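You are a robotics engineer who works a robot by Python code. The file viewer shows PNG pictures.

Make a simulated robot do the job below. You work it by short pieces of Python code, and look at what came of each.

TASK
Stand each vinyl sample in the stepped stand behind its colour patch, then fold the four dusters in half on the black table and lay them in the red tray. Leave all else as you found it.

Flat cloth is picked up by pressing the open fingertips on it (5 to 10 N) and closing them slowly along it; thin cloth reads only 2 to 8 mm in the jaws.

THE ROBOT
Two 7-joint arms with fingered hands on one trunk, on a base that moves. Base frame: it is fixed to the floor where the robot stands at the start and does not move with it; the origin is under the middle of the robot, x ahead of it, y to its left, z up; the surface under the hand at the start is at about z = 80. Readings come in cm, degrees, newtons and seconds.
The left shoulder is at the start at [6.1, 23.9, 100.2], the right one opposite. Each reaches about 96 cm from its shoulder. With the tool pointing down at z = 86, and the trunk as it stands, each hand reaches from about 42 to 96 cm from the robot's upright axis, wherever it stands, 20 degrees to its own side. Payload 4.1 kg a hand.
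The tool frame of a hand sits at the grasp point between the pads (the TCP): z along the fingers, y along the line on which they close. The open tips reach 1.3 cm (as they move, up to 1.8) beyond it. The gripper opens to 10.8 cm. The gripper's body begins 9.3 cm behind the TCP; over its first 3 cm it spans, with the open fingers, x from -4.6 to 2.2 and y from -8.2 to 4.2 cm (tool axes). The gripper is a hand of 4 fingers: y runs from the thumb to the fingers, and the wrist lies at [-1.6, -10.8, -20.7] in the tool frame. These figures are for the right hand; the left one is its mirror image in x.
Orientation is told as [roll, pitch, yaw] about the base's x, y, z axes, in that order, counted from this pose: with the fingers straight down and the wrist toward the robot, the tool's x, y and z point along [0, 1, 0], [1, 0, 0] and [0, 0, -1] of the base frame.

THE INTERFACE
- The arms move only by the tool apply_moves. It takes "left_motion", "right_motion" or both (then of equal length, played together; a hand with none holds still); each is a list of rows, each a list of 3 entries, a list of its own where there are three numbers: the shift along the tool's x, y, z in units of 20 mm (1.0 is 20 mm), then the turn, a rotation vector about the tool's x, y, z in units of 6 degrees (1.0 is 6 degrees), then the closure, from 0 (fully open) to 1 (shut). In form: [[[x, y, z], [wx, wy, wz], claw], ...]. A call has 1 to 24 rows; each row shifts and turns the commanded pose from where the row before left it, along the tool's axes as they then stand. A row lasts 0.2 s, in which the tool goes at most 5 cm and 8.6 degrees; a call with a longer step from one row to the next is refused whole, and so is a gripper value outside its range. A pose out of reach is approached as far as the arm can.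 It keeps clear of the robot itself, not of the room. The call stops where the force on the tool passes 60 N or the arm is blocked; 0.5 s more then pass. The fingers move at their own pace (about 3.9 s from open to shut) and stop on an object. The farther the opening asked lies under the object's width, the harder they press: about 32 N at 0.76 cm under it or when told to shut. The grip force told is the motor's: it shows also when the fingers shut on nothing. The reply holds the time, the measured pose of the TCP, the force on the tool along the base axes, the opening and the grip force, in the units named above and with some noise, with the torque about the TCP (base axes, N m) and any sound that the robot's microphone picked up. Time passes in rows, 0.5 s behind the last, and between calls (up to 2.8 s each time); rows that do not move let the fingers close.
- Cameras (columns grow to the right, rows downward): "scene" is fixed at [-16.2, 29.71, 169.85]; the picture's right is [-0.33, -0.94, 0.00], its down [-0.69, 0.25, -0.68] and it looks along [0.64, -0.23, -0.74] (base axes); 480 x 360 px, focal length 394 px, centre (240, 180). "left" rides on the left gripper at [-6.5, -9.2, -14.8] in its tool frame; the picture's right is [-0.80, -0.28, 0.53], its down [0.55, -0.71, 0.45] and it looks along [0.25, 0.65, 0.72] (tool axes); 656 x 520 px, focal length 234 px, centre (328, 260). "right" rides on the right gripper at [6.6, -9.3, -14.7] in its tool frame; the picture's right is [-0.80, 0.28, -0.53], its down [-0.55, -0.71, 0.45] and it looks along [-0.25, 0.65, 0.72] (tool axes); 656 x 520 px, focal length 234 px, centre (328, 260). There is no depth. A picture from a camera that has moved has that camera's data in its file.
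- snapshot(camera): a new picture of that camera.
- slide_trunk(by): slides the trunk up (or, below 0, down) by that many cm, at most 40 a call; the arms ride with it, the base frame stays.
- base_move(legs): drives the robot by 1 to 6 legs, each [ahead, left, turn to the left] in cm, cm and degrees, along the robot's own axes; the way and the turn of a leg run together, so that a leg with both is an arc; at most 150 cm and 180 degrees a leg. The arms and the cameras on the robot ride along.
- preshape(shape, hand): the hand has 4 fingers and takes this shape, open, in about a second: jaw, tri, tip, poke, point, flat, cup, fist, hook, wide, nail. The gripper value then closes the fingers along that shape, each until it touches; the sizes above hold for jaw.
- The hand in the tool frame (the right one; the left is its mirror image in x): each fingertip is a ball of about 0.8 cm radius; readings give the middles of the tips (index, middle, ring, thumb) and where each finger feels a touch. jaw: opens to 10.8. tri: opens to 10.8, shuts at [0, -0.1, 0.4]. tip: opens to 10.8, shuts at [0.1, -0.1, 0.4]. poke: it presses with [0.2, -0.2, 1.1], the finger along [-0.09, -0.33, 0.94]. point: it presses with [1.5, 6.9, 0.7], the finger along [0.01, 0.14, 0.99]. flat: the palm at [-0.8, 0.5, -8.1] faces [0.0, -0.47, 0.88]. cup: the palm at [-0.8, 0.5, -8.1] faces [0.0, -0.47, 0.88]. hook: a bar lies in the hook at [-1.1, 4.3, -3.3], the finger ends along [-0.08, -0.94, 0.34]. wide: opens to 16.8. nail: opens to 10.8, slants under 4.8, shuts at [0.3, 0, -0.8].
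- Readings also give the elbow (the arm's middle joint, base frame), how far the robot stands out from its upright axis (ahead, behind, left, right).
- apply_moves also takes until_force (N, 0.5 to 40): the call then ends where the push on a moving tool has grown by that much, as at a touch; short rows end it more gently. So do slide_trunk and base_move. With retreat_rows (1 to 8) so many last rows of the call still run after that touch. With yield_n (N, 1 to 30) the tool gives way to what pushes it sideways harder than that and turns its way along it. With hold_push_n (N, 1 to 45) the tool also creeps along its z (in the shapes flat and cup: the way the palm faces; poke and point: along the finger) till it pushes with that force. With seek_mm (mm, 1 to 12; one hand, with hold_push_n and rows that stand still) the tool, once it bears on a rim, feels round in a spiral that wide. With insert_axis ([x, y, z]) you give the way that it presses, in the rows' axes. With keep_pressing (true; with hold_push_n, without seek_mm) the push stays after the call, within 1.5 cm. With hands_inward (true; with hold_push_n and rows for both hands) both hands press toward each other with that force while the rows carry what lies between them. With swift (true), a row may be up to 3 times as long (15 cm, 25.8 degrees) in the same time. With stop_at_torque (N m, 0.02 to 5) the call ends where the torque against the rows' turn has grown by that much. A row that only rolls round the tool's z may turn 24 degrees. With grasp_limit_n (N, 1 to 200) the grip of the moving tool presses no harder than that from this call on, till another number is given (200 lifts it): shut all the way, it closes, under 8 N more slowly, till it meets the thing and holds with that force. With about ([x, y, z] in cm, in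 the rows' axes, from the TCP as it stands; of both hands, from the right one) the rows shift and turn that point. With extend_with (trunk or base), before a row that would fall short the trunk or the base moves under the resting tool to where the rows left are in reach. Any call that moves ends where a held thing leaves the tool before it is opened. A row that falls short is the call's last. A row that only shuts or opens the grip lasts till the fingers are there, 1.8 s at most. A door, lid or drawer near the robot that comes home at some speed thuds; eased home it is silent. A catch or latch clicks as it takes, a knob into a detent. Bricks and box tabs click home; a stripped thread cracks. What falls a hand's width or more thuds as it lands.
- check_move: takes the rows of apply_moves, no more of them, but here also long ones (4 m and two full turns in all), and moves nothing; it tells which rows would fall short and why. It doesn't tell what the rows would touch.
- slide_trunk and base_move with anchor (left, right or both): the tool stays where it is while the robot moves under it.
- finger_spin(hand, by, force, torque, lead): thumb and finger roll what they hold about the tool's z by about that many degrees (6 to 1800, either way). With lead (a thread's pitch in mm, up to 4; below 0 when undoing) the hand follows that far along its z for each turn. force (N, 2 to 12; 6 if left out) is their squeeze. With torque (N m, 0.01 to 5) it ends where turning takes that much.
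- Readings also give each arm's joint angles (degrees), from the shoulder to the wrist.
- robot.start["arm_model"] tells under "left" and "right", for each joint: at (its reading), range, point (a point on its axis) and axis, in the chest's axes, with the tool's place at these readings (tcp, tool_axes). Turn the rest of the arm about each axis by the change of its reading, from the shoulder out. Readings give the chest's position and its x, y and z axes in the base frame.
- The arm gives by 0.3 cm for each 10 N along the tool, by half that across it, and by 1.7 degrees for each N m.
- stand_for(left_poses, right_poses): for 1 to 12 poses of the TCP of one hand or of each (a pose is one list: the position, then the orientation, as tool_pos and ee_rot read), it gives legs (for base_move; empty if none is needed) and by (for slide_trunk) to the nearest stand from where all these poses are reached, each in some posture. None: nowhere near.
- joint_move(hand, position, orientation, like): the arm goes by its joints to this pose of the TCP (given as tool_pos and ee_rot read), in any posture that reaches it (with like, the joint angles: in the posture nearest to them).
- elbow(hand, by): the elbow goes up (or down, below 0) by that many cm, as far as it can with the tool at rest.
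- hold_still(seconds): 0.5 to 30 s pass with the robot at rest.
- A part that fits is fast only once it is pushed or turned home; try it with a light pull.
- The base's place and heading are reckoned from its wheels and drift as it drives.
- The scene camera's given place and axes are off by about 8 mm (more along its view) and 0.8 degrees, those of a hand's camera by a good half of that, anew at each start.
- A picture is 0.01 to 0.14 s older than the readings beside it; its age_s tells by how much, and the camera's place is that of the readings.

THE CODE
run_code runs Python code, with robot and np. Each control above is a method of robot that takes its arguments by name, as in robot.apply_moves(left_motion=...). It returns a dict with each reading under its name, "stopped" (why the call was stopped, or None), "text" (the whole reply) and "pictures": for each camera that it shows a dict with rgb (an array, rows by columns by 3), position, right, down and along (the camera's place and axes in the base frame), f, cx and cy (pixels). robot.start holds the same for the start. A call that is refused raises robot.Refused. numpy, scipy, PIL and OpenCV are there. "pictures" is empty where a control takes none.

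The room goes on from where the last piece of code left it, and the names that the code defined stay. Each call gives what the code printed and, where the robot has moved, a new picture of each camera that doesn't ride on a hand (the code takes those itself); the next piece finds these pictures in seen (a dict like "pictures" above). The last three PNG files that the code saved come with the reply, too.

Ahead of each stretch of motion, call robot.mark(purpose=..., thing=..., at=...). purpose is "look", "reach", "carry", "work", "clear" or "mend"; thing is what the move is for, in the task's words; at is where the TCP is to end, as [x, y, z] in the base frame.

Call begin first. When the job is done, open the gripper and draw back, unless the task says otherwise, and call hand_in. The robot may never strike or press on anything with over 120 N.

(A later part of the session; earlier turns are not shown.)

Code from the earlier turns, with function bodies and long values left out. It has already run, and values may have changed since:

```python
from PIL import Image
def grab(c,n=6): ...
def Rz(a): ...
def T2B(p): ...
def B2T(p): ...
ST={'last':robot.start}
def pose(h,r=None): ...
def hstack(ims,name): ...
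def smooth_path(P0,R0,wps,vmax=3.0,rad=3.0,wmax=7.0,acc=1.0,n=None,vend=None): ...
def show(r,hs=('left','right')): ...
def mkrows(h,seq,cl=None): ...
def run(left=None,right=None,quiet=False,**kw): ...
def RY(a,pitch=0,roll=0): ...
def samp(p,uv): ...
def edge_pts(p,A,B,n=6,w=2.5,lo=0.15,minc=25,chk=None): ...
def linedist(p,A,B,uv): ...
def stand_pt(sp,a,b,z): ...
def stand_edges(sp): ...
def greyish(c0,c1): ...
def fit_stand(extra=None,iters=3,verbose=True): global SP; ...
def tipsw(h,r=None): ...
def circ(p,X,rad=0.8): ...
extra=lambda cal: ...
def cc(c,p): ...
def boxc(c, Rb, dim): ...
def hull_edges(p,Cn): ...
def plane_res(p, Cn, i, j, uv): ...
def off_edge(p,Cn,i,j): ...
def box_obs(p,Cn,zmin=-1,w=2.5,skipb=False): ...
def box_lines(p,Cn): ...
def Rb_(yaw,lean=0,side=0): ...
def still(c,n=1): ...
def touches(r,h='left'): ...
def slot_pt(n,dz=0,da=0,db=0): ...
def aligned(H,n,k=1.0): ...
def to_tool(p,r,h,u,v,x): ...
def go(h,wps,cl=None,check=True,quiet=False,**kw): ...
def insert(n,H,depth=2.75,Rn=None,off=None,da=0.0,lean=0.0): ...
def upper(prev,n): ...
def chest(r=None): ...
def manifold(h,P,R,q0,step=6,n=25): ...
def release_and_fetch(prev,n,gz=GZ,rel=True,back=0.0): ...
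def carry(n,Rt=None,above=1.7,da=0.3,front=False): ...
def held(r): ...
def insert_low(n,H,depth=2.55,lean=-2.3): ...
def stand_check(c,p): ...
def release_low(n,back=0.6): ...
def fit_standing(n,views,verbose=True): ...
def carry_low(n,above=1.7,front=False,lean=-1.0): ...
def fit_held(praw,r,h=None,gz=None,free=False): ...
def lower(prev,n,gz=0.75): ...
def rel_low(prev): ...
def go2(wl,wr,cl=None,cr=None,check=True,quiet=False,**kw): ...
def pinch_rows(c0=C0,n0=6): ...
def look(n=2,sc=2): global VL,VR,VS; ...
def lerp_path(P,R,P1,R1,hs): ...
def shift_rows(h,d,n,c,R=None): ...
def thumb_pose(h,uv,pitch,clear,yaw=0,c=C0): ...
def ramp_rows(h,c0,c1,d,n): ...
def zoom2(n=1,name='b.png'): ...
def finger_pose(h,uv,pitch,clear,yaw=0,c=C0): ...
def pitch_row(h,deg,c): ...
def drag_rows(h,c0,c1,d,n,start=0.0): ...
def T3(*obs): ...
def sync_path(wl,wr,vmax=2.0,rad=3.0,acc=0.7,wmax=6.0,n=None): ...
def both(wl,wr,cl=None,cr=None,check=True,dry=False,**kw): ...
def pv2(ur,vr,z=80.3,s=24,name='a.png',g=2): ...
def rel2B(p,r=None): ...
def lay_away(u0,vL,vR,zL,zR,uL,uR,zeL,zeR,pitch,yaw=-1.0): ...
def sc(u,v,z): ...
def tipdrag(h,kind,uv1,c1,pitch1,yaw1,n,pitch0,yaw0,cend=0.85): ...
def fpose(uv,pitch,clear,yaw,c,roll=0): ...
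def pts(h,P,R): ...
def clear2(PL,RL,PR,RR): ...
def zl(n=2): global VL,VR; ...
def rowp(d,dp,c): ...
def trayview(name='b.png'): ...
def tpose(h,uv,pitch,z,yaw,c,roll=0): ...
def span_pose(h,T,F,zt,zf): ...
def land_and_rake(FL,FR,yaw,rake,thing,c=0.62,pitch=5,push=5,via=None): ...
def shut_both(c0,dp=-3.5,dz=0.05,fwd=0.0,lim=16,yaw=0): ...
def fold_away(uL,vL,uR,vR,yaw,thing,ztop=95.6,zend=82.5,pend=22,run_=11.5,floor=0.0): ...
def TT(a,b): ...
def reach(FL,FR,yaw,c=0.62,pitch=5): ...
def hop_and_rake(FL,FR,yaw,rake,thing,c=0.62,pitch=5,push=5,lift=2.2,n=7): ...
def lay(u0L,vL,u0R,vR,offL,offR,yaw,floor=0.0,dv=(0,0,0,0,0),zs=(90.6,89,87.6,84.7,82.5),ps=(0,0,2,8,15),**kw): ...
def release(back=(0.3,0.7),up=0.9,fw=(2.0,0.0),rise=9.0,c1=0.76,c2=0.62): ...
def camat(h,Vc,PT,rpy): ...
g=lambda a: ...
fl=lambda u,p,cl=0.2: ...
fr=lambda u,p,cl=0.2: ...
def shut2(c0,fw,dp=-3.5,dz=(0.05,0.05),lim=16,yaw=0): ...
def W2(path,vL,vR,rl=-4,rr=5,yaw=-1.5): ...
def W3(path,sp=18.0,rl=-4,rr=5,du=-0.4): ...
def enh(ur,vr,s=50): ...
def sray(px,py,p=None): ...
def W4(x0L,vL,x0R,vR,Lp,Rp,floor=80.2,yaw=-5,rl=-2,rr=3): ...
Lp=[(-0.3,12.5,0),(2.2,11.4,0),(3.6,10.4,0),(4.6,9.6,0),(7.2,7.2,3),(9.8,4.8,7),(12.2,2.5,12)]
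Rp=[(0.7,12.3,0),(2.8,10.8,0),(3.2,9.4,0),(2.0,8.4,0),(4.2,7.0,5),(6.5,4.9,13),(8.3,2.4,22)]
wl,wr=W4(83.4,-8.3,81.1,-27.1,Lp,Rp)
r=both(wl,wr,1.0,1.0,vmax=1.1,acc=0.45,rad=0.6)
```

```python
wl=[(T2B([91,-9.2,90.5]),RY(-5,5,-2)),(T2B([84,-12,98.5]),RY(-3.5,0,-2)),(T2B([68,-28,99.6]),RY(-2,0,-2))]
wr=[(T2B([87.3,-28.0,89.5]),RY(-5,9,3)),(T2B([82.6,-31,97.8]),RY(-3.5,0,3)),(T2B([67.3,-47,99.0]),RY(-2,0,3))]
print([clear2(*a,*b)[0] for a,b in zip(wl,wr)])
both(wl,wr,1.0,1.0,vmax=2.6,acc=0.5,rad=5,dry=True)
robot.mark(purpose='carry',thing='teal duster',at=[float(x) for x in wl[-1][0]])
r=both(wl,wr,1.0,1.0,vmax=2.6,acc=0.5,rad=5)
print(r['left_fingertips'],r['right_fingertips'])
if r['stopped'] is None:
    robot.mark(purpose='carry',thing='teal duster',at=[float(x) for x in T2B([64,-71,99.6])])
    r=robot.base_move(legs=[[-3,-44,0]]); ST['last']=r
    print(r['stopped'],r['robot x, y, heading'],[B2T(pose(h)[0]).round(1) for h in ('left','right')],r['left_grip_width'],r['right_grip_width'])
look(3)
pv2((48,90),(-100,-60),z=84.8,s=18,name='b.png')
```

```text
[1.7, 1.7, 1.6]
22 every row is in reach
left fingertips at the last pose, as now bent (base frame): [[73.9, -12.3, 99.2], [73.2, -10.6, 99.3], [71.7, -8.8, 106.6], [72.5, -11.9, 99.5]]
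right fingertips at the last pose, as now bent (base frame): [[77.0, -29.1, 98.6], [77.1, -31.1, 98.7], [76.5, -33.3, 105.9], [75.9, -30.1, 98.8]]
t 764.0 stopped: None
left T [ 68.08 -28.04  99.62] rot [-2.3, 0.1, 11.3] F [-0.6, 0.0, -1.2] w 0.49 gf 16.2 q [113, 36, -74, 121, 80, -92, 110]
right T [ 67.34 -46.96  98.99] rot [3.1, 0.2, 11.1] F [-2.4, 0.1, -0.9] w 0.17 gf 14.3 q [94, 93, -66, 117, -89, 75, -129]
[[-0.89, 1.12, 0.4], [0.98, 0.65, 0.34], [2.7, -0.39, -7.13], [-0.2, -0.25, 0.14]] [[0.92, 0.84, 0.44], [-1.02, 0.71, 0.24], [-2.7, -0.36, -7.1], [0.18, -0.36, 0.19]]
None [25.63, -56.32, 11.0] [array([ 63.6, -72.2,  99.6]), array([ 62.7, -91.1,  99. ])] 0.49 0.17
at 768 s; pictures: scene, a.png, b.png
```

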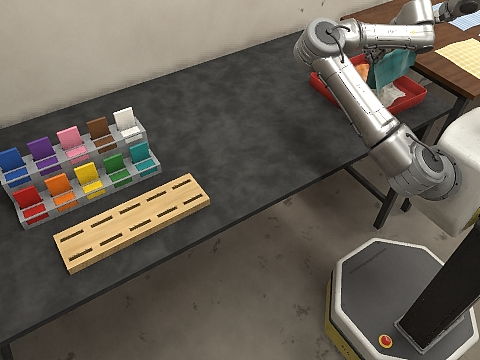

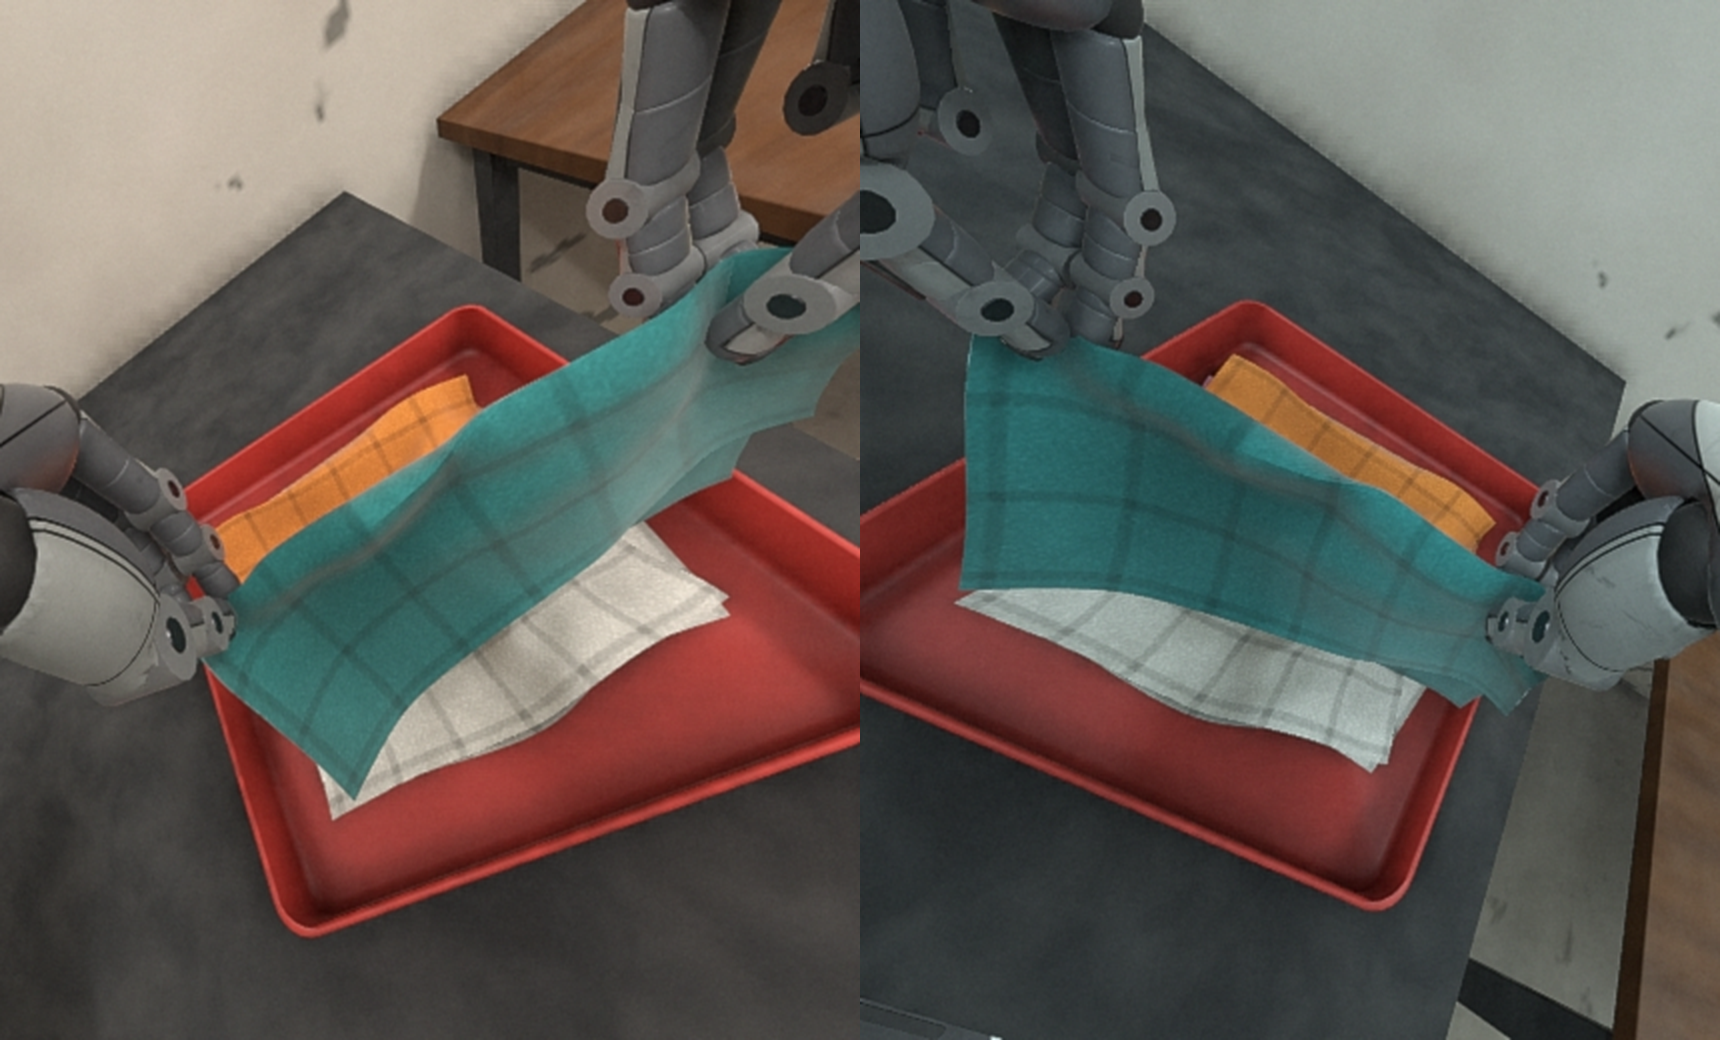

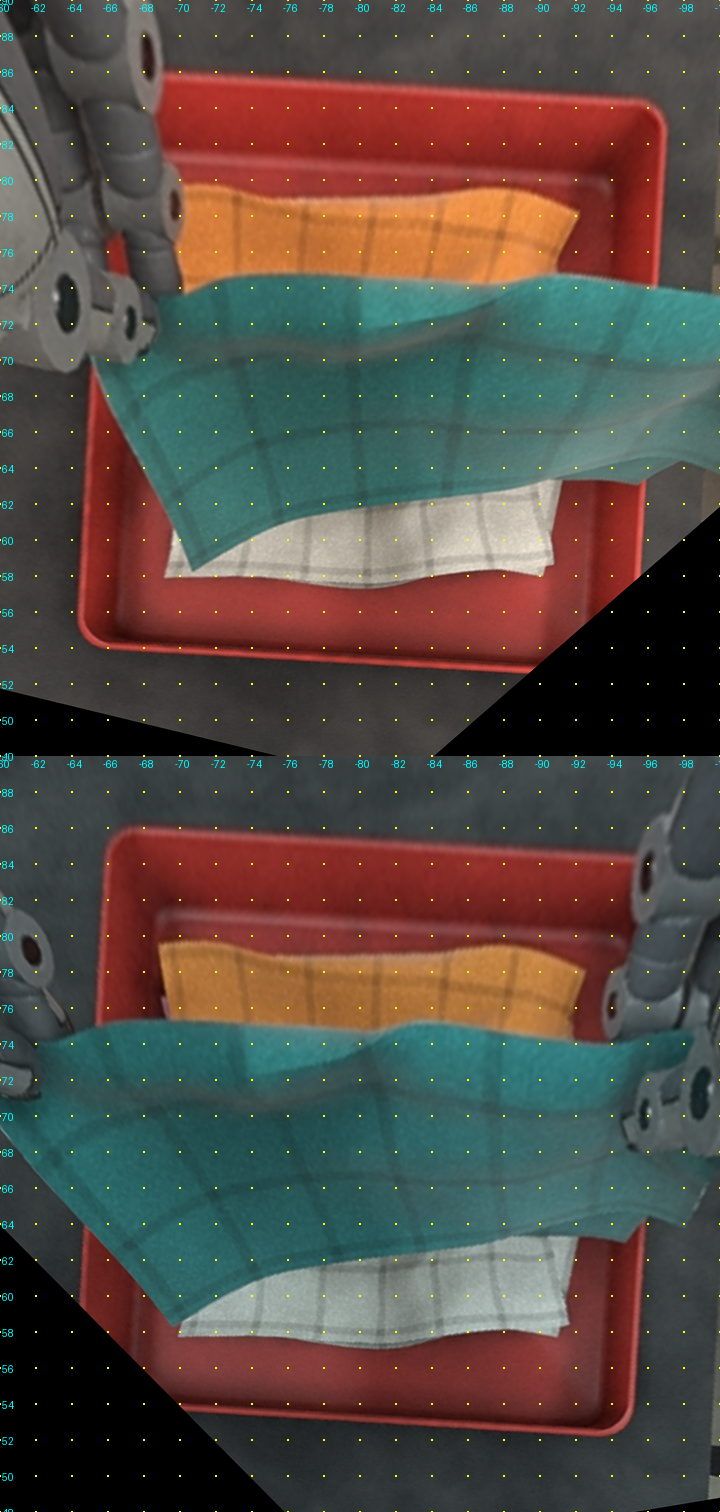

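```python
Lp=[(2.0,15.0,0),(-0.1,12.6,0),(2.2,11.4,0),(3.4,10.5,0),(4.2,9.9,0),(6.9,7.7,3),(9.4,5.5,7),(11.5,3.4,12)]
Rp=[(2.0,14.6,0),(0.7,12.3,0),(2.8,10.8,0),(3.0,9.3,0),(1.2,8.3,0),(3.8,7.2,5),(6.3,5.4,13),(8.2,3.6,22)]
wl,wr=W4(59.3,-70.1,58.1,-88.9,Lp,Rp,floor=80.7,yaw=-3)
print([clear2(*a,*b)[0] for a,b in zip(wl,wr)],[round(float(np.linalg.norm(a[0]-b[0])),1) for a,b in zip(wl,wr)])
both(wl,wr,1.0,1.0,vmax=1.2,acc=0.45,rad=0.6,dry=True)
```

```text
[1.4, 1.4, 1.4, 1.5, 2.3, 1.9, 1.6, 1.5] [18.8, 18.8, 18.9, 18.9, 19.2, 19.1, 19.1, 19.2]
23 every row is in reach
left fingertips at the last pose, as now bent (base frame): [[86.3, -53.3, 83.5], [85.6, -51.5, 83.6], [85.7, -49.5, 91.0], [85.0, -52.8, 84.1]]
right fingertips at the last pose, as now bent (base frame): [[85.6, -70.7, 83.6], [85.7, -72.6, 83.8], [87.8, -74.3, 90.9], [84.6, -71.6, 84.3]]
at 768 s; pictures: scene
```

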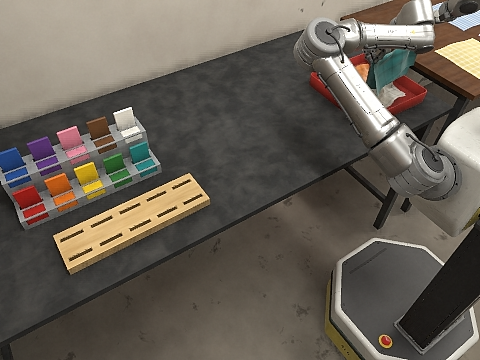

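```python
robot.mark(purpose='carry',thing='teal duster',at=[float(x) for x in wl[-1][0]])
r=both(wl,wr,1.0,1.0,vmax=1.2,acc=0.45,rad=0.6)
print(r['left_fingertips'],r['right_fingertips'])
look(3)
pv2((50,80),(-97,-63),z=81.0,s=24,name='b.png')
```

```text
t 772.9 stopped: None
left T [ 70.82 -70.71  84.11] rot [-2.3, 11.8, 10.2] F [0.6, 0.4, -1.8] w 0.49 gf 16.3 q [98, 33, -82, 110, 73, -80, 100]
right T [ 66.26 -89.35  84.3 ] rot [2.9, 21.8, 10.4] F [0.5, -0.3, 0.8] w 0.17 gf 14.3 q [84, 78, -75, 104, -88, 75, -133]
[[-0.89, 1.12, 0.4], [0.98, 0.65, 0.34], [2.7, -0.39, -7.13], [-0.2, -0.25, 0.14]] [[0.92, 0.84, 0.44], [-1.02, 0.71, 0.24], [-2.7, -0.36, -7.1], [0.18, -0.36, 0.19]]
at 773 s; pictures: scene, a.png, b.png
```

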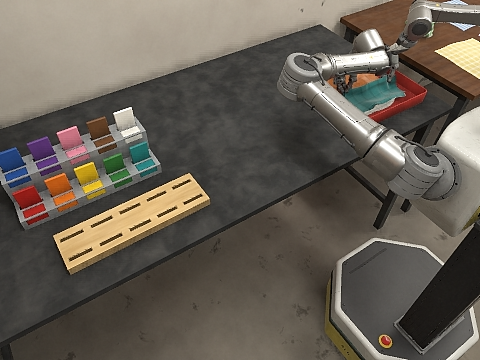

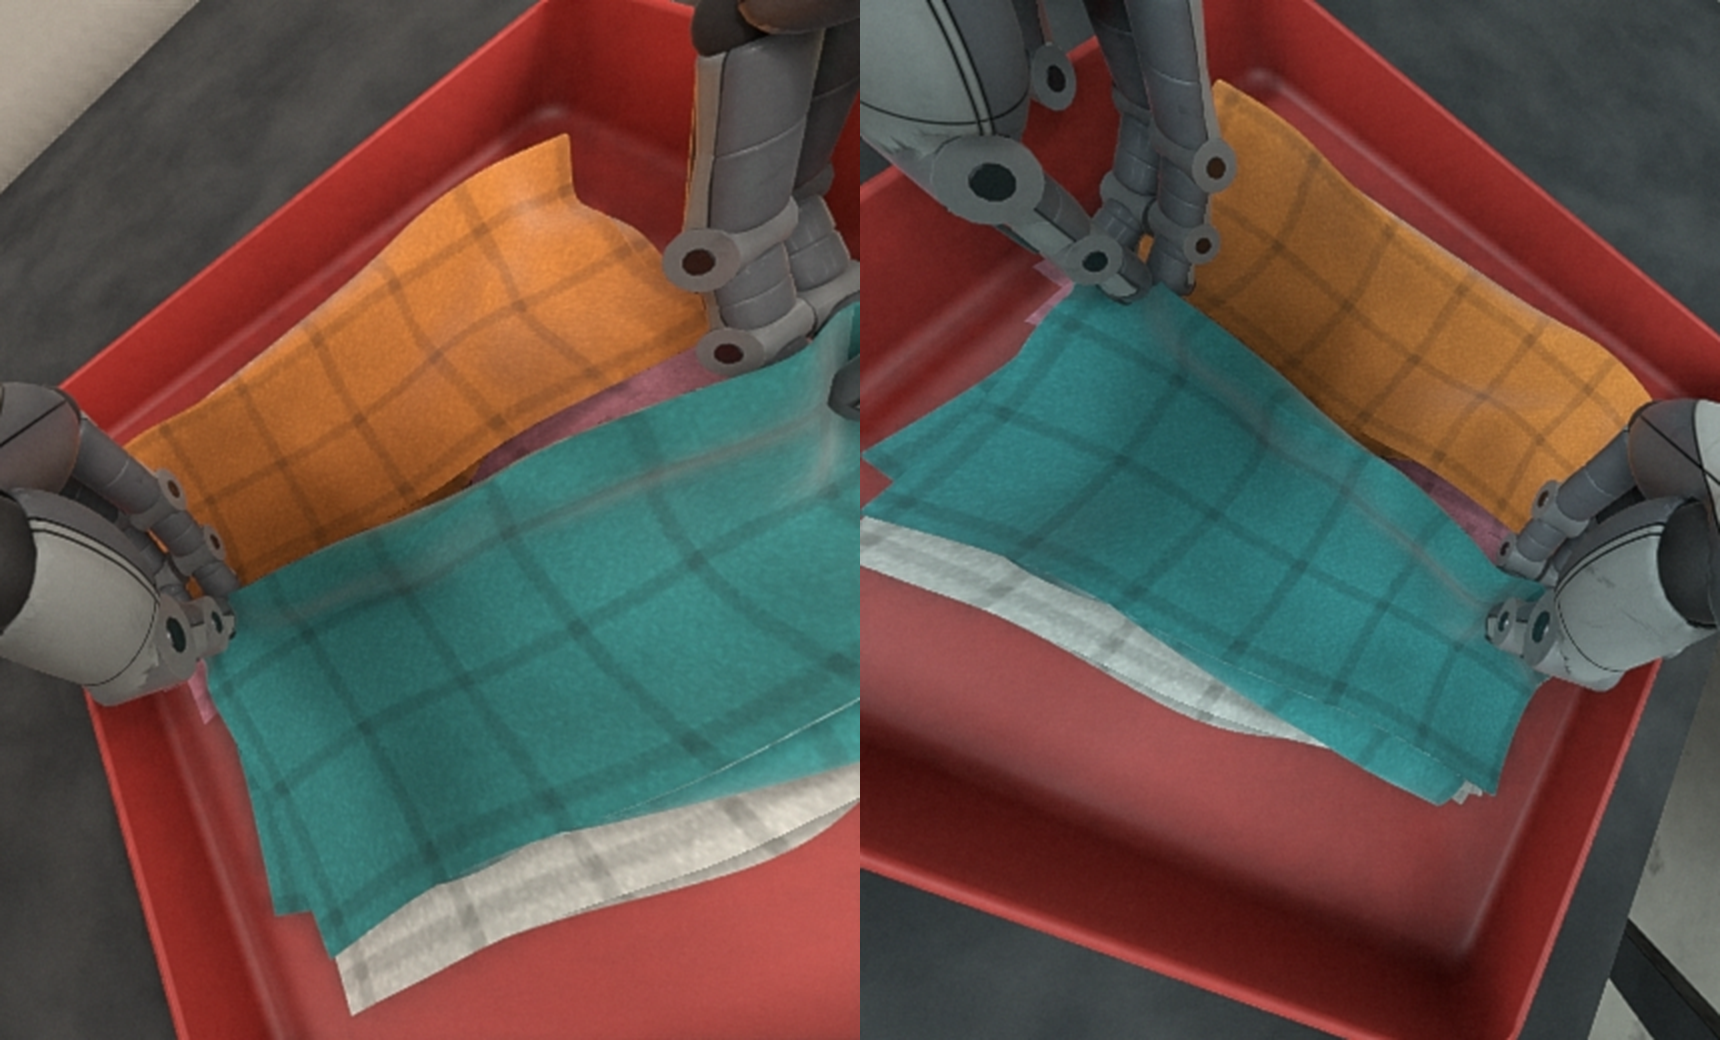

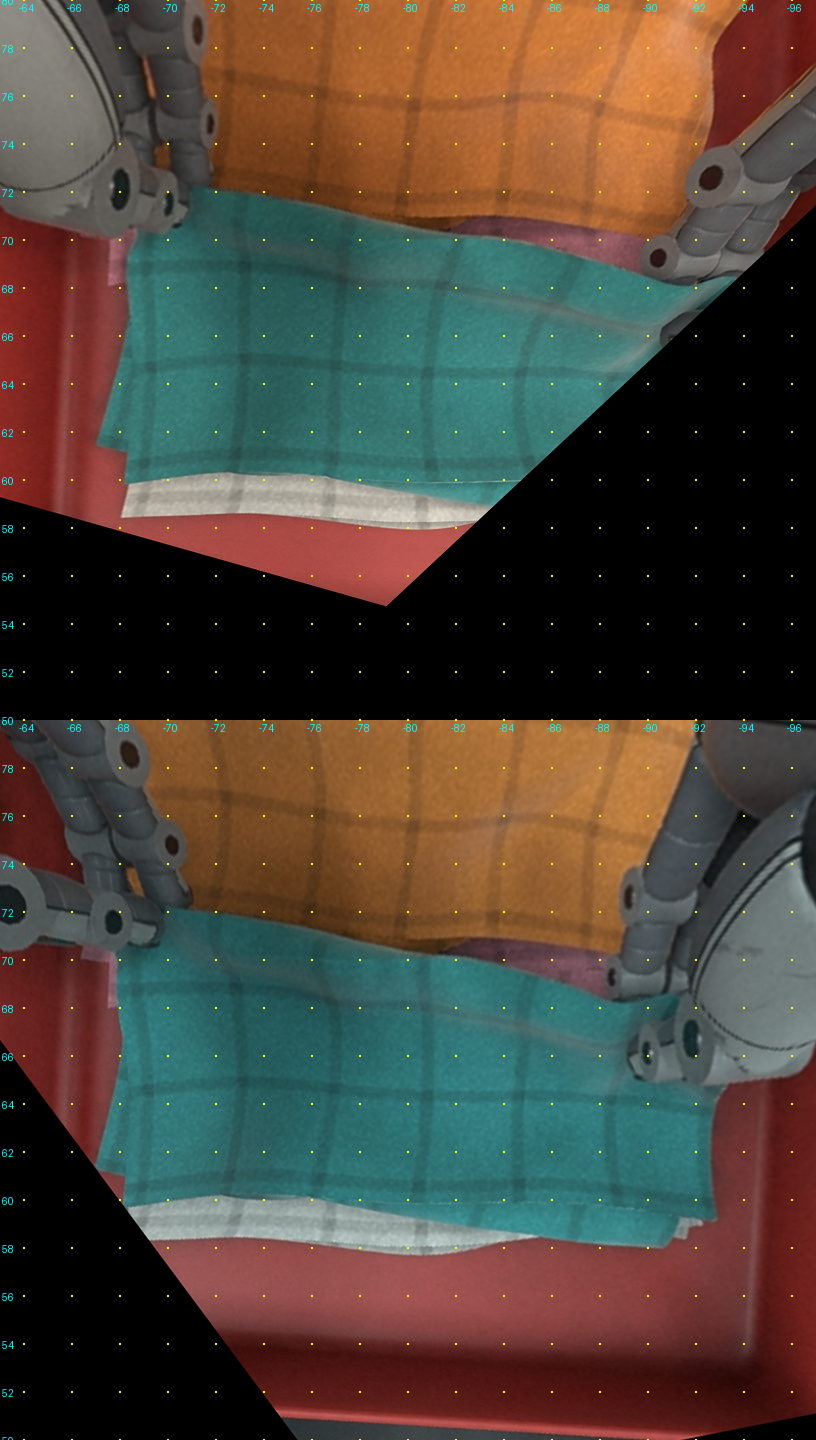

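```python
robot.mark(purpose='clear',thing='teal duster',at=[float(x) for x in pose('left')[0]+[0,0,11]])
r=release(back=(-0.3,-1.2),up=0.6,fw=(0.3,0.9),rise=10.0)
look(4)
pv2((50,86),(-97,-63),z=81.5,s=22,name='b.png')
```

```text
t 775.7 stopped: None
left T [ 71.4  -70.85  94.75] rot [-2.0, 12.3, 10.2] F [0.3, 0.3, -0.3] w 3.99 gf 0.1 q [106, 35, -76, 105, 85, -86, 93]
right T [ 68.47 -89.39  94.9 ] rot [3.0, 21.9, 10.4] F [0.9, -0.1, -0.6] w 3.83 gf 0.0 q [93, 76, -73, 94, -81, 86, -138]
at 776 s; pictures: scene, a.png, b.png
```

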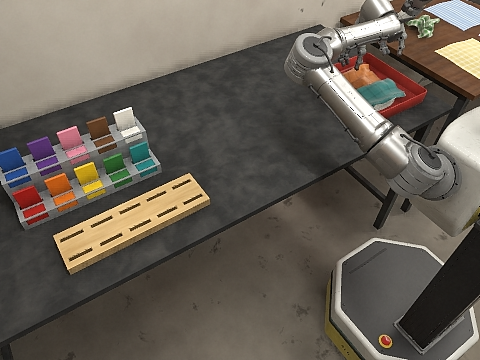

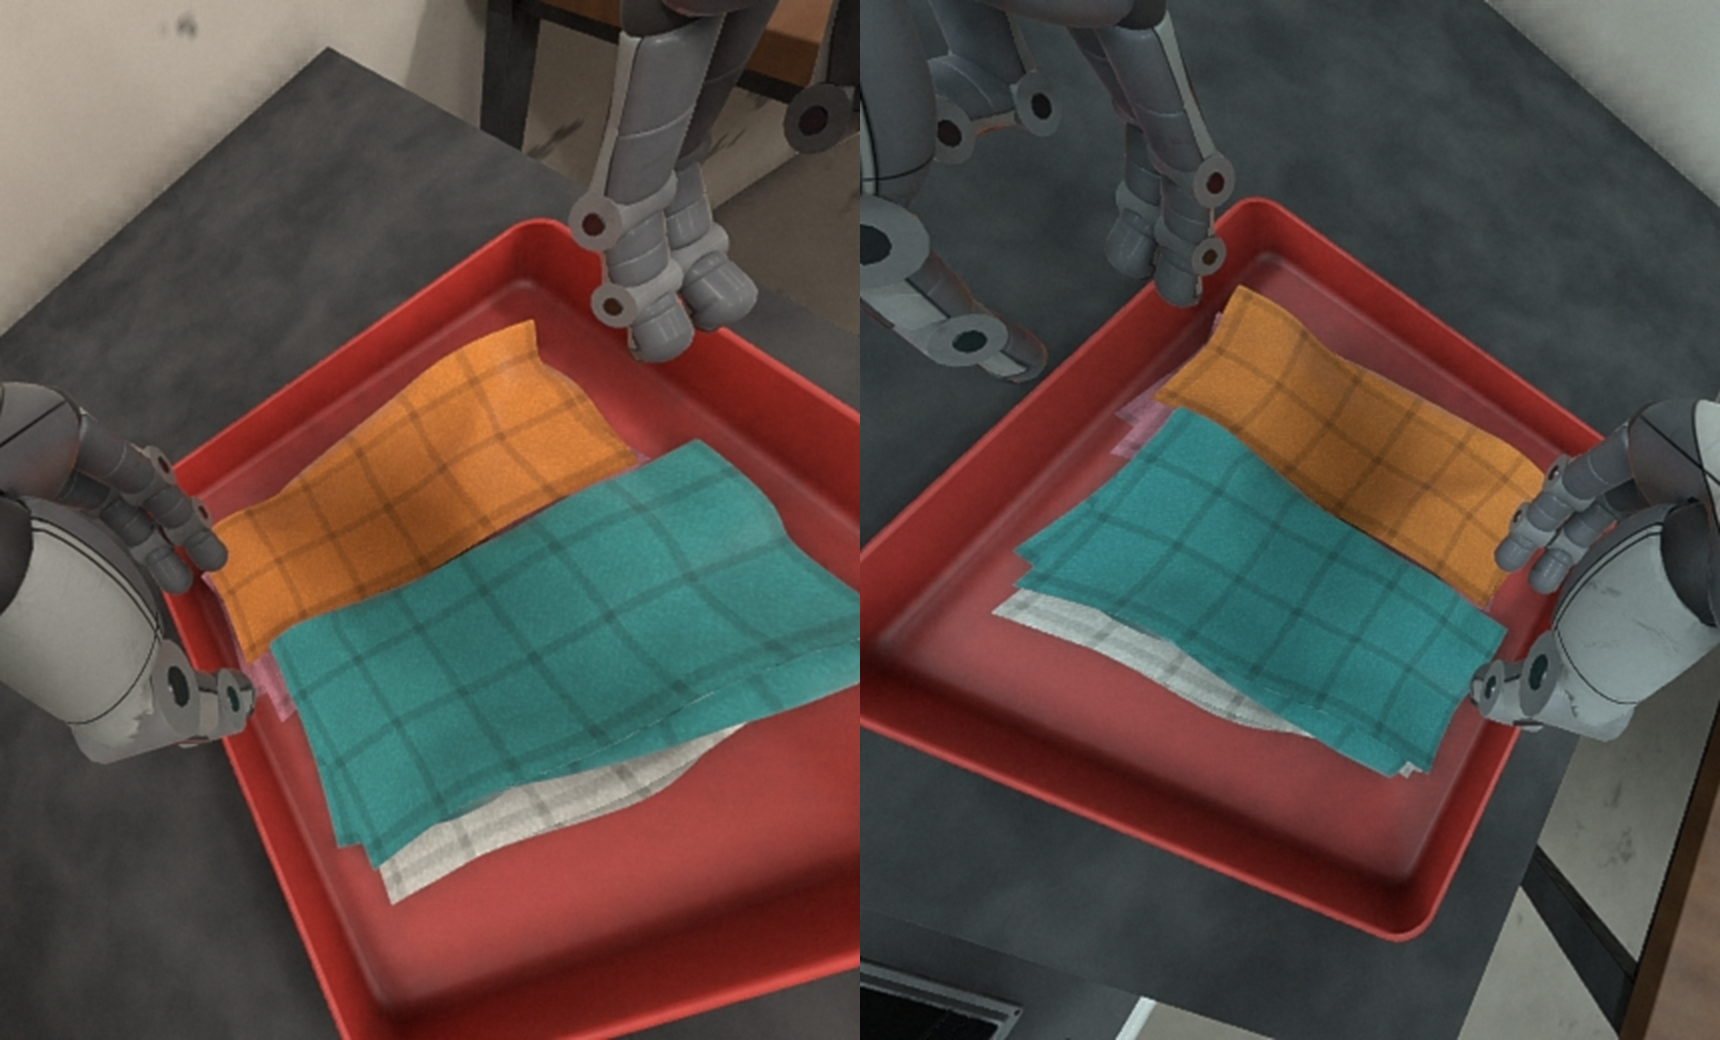

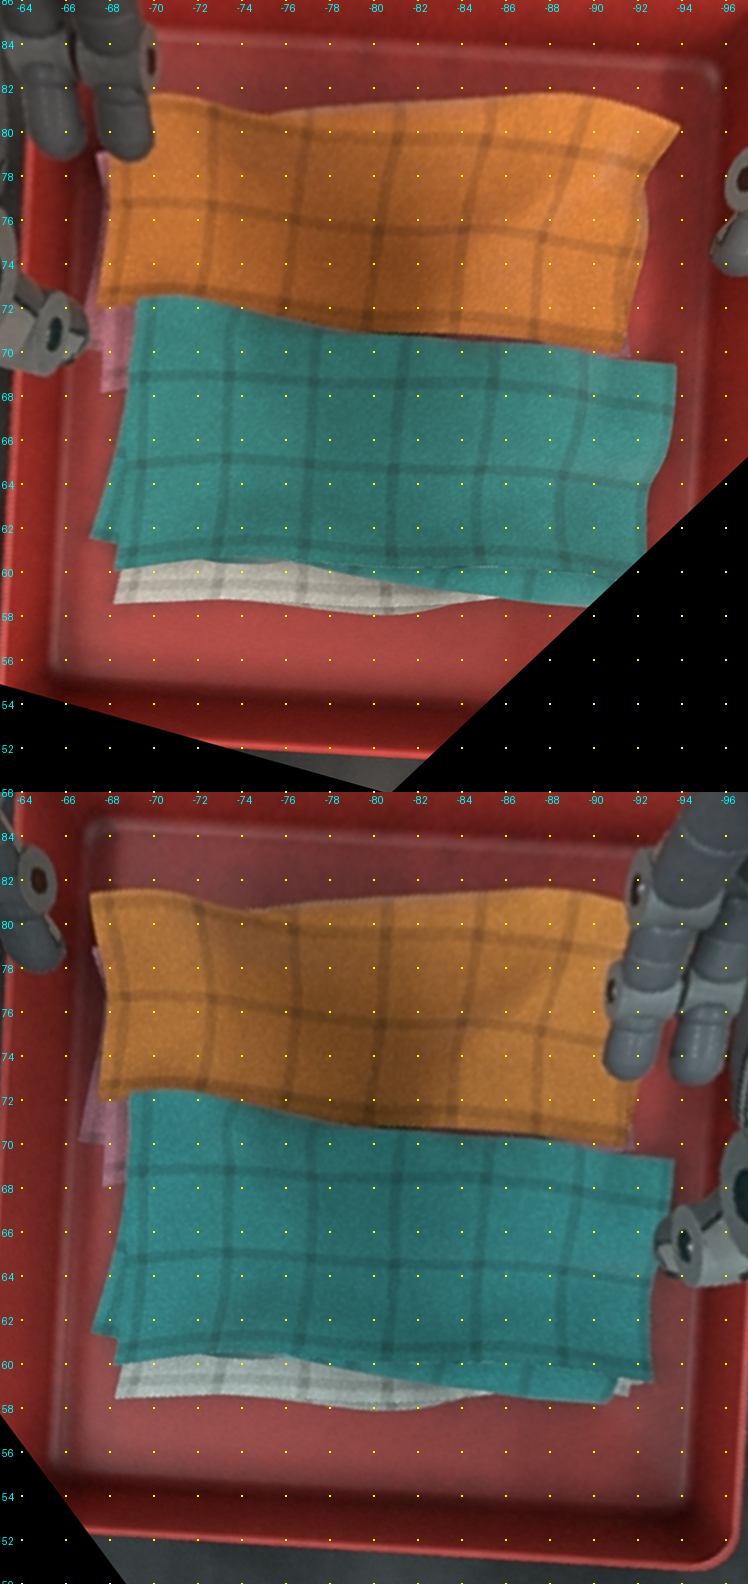

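```python
wl=[(T2B([60,-66,105]),RY(-3,10,0))];wr=[(T2B([59,-92,105]),RY(-3,14,0))]
robot.mark(purpose='clear',thing='dusters in the red tray',at=[float(x) for x in wl[0][0]])
r=both(wl,wr,([0,1],[0.62,0.0]),([0,1],[0.62,0.0]),n=12)
look(4)
s0=robot.start['pictures']['scene']['rgb']
s1=grab('scene',6)['rgb']
hstack([Image.fromarray(np.array(s0).astype(np.uint8)).resize((960,720),Image.LANCZOS),Image.fromarray(np.array(s1).astype(np.uint8)).resize((960,720),Image.LANCZOS)],'b.png')
Image.fromarray(np.array(s1).astype(np.uint8)).crop((0,95,220,285)).resize((1320,1140),Image.LANCZOS).save('c.png')
```

```text
t 778.6 stopped: None
left T [ 59.98 -65.98 104.92] rot [0.1, 9.7, 10.4] F [0.2, 1.0, 0.0] w 10.13 gf 0.1 q [117, 45, -67, 121, 99, -94, 102]
right T [ 58.99 -92.06 105.03] rot [0.2, 14.0, 10.2] F [-0.1, 0.6, 0.4] w 9.83 gf 0.0 q [101, 89, -65, 107, -78, 94, -136]
at 779 s; pictures: scene, a.png, b.png, c.png
```

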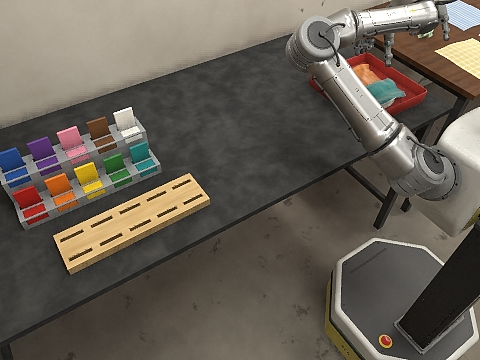

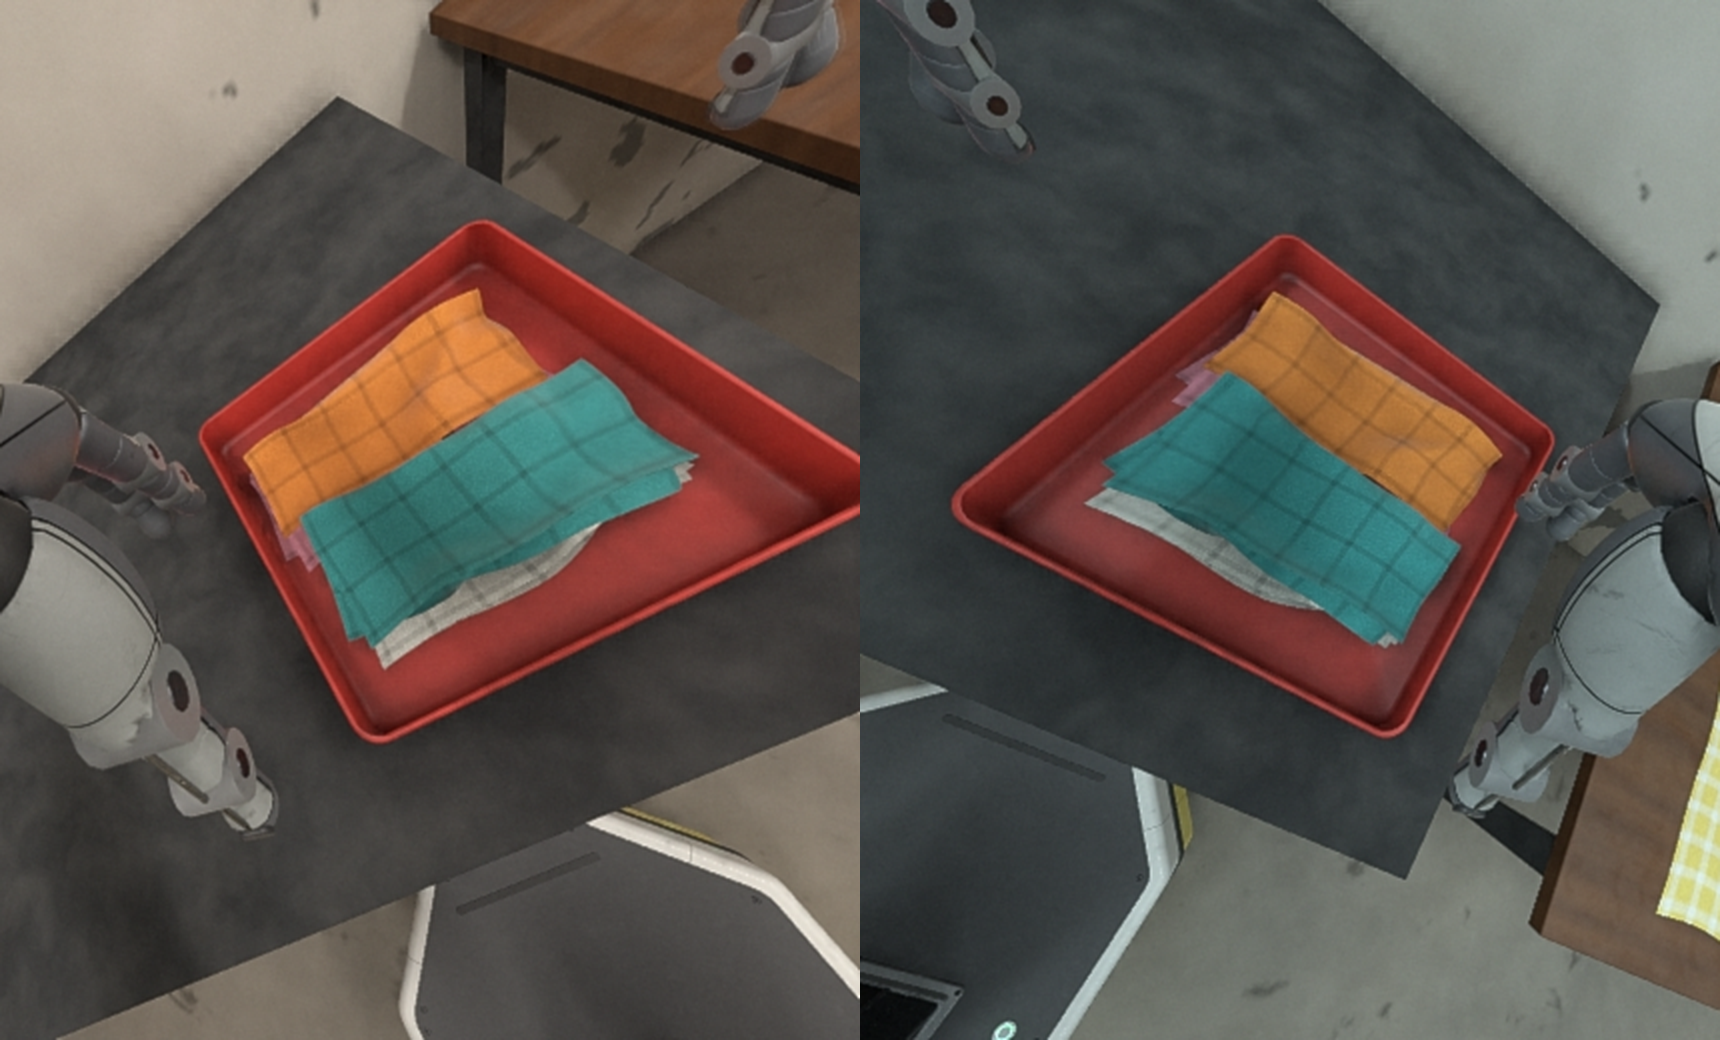

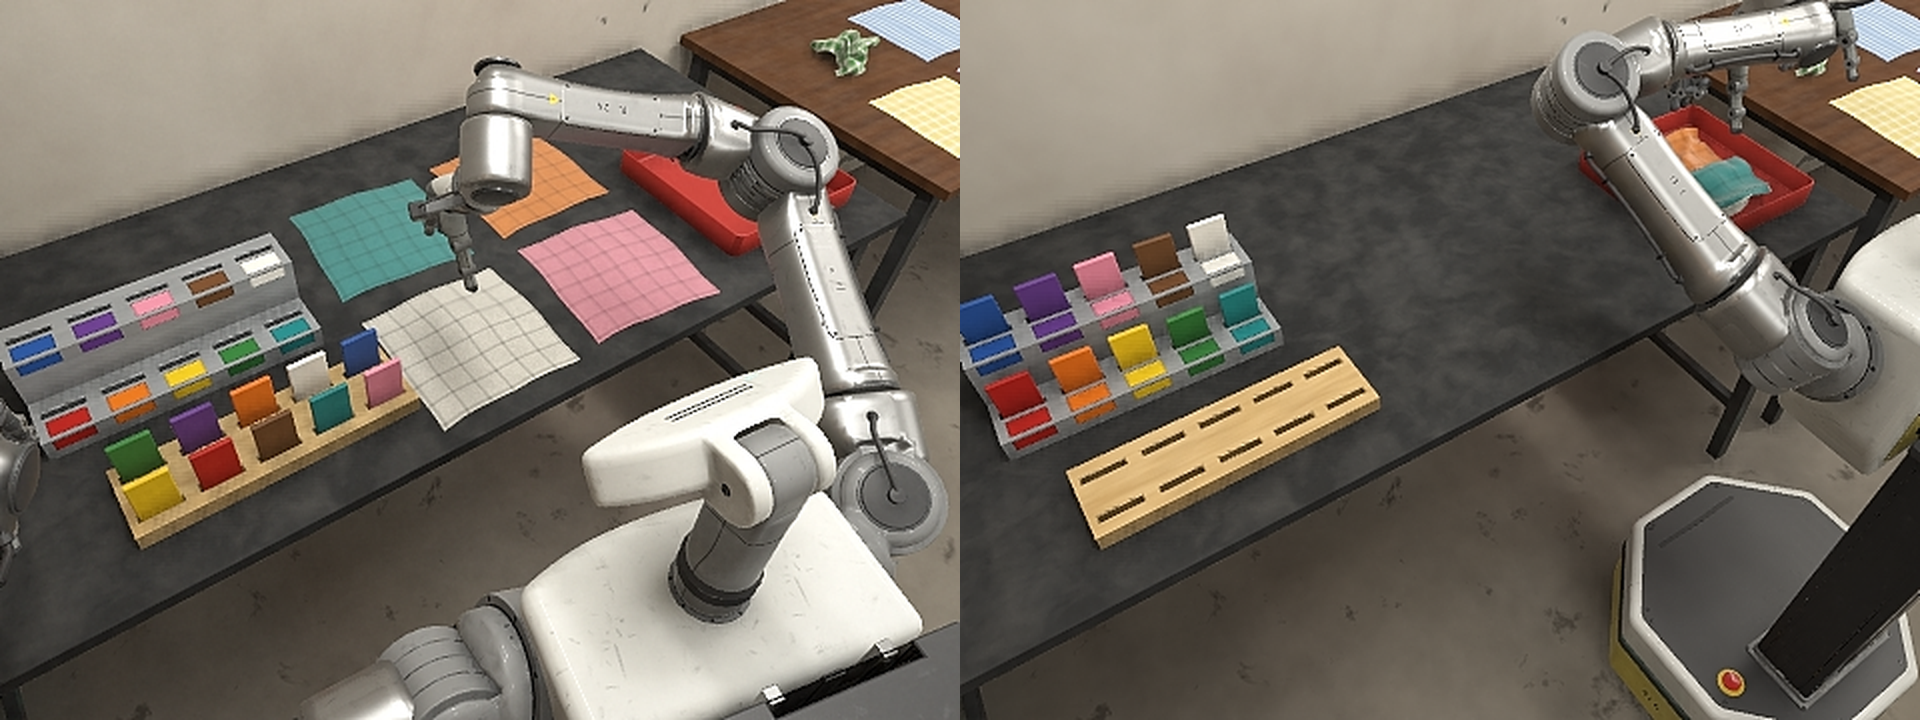

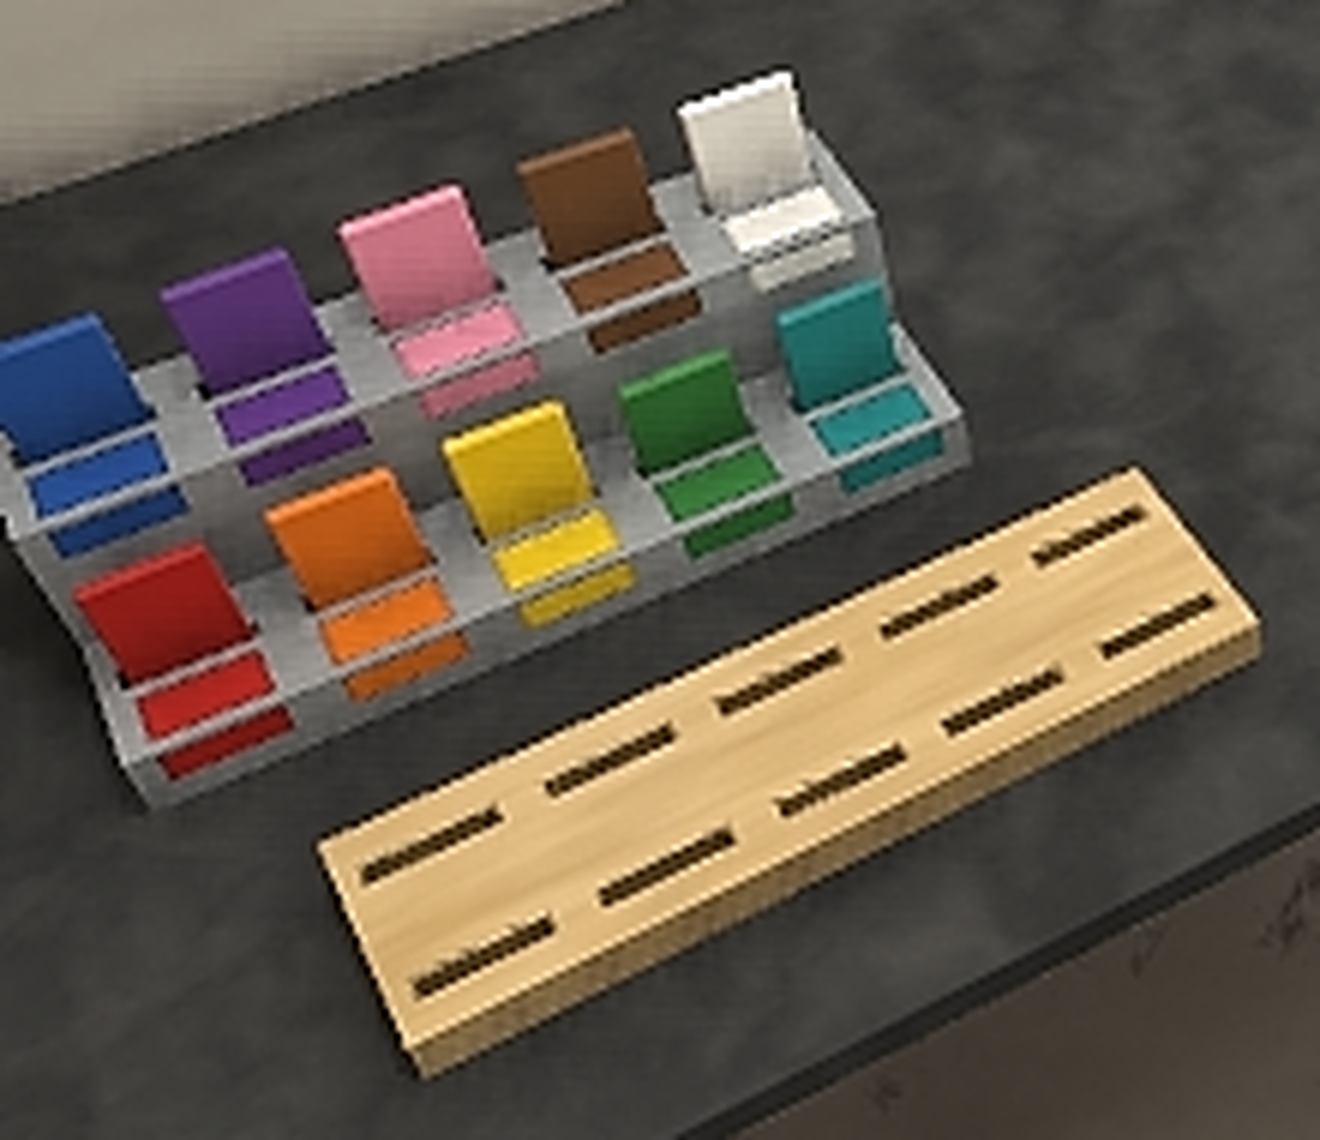

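```python
for nm,(a,b) in dict(tealFR=((582,360),(1460,543)),tealFL=((302,515),(1225,373)),orFR=((478,290),(1502,455)),orFL=((245,457),(1273,293)),tealTL=((373,646),(1105,485)),tealBL=((351,641),(1102,462)),tealTR=((698,456),(1405,642)),tealBR=((680,490),(1375,646)),whiteL=((386,668),(1086,504))).items():
    p,e=TT(a,b); print(nm,np.round(p,1),np.round(np.abs(e).max(),1))
```

```text
tealFR [ 69.1 -93.1  82.6] 0.6
tealFL [ 71.3 -69.9  84. ] 0.9
orFR [ 79.3 -92.9  83.3] 0.2
orFL [ 79.4 -68.8  84.9] 0.1
tealTL [ 60.  -68.4  81.6] 0.4
tealBL [ 61.3 -67.1  81.5] 0.1
tealTR [ 59.4 -92.9  81. ] 0.2
tealBR [ 58.2 -90.9  80.4] 0.4
whiteL [ 58.2 -68.2  81.3] 0.1
at 779 s; pictures: none, as the robot has not moved
```

Request:
hand_in()

```text
Handed in.
```

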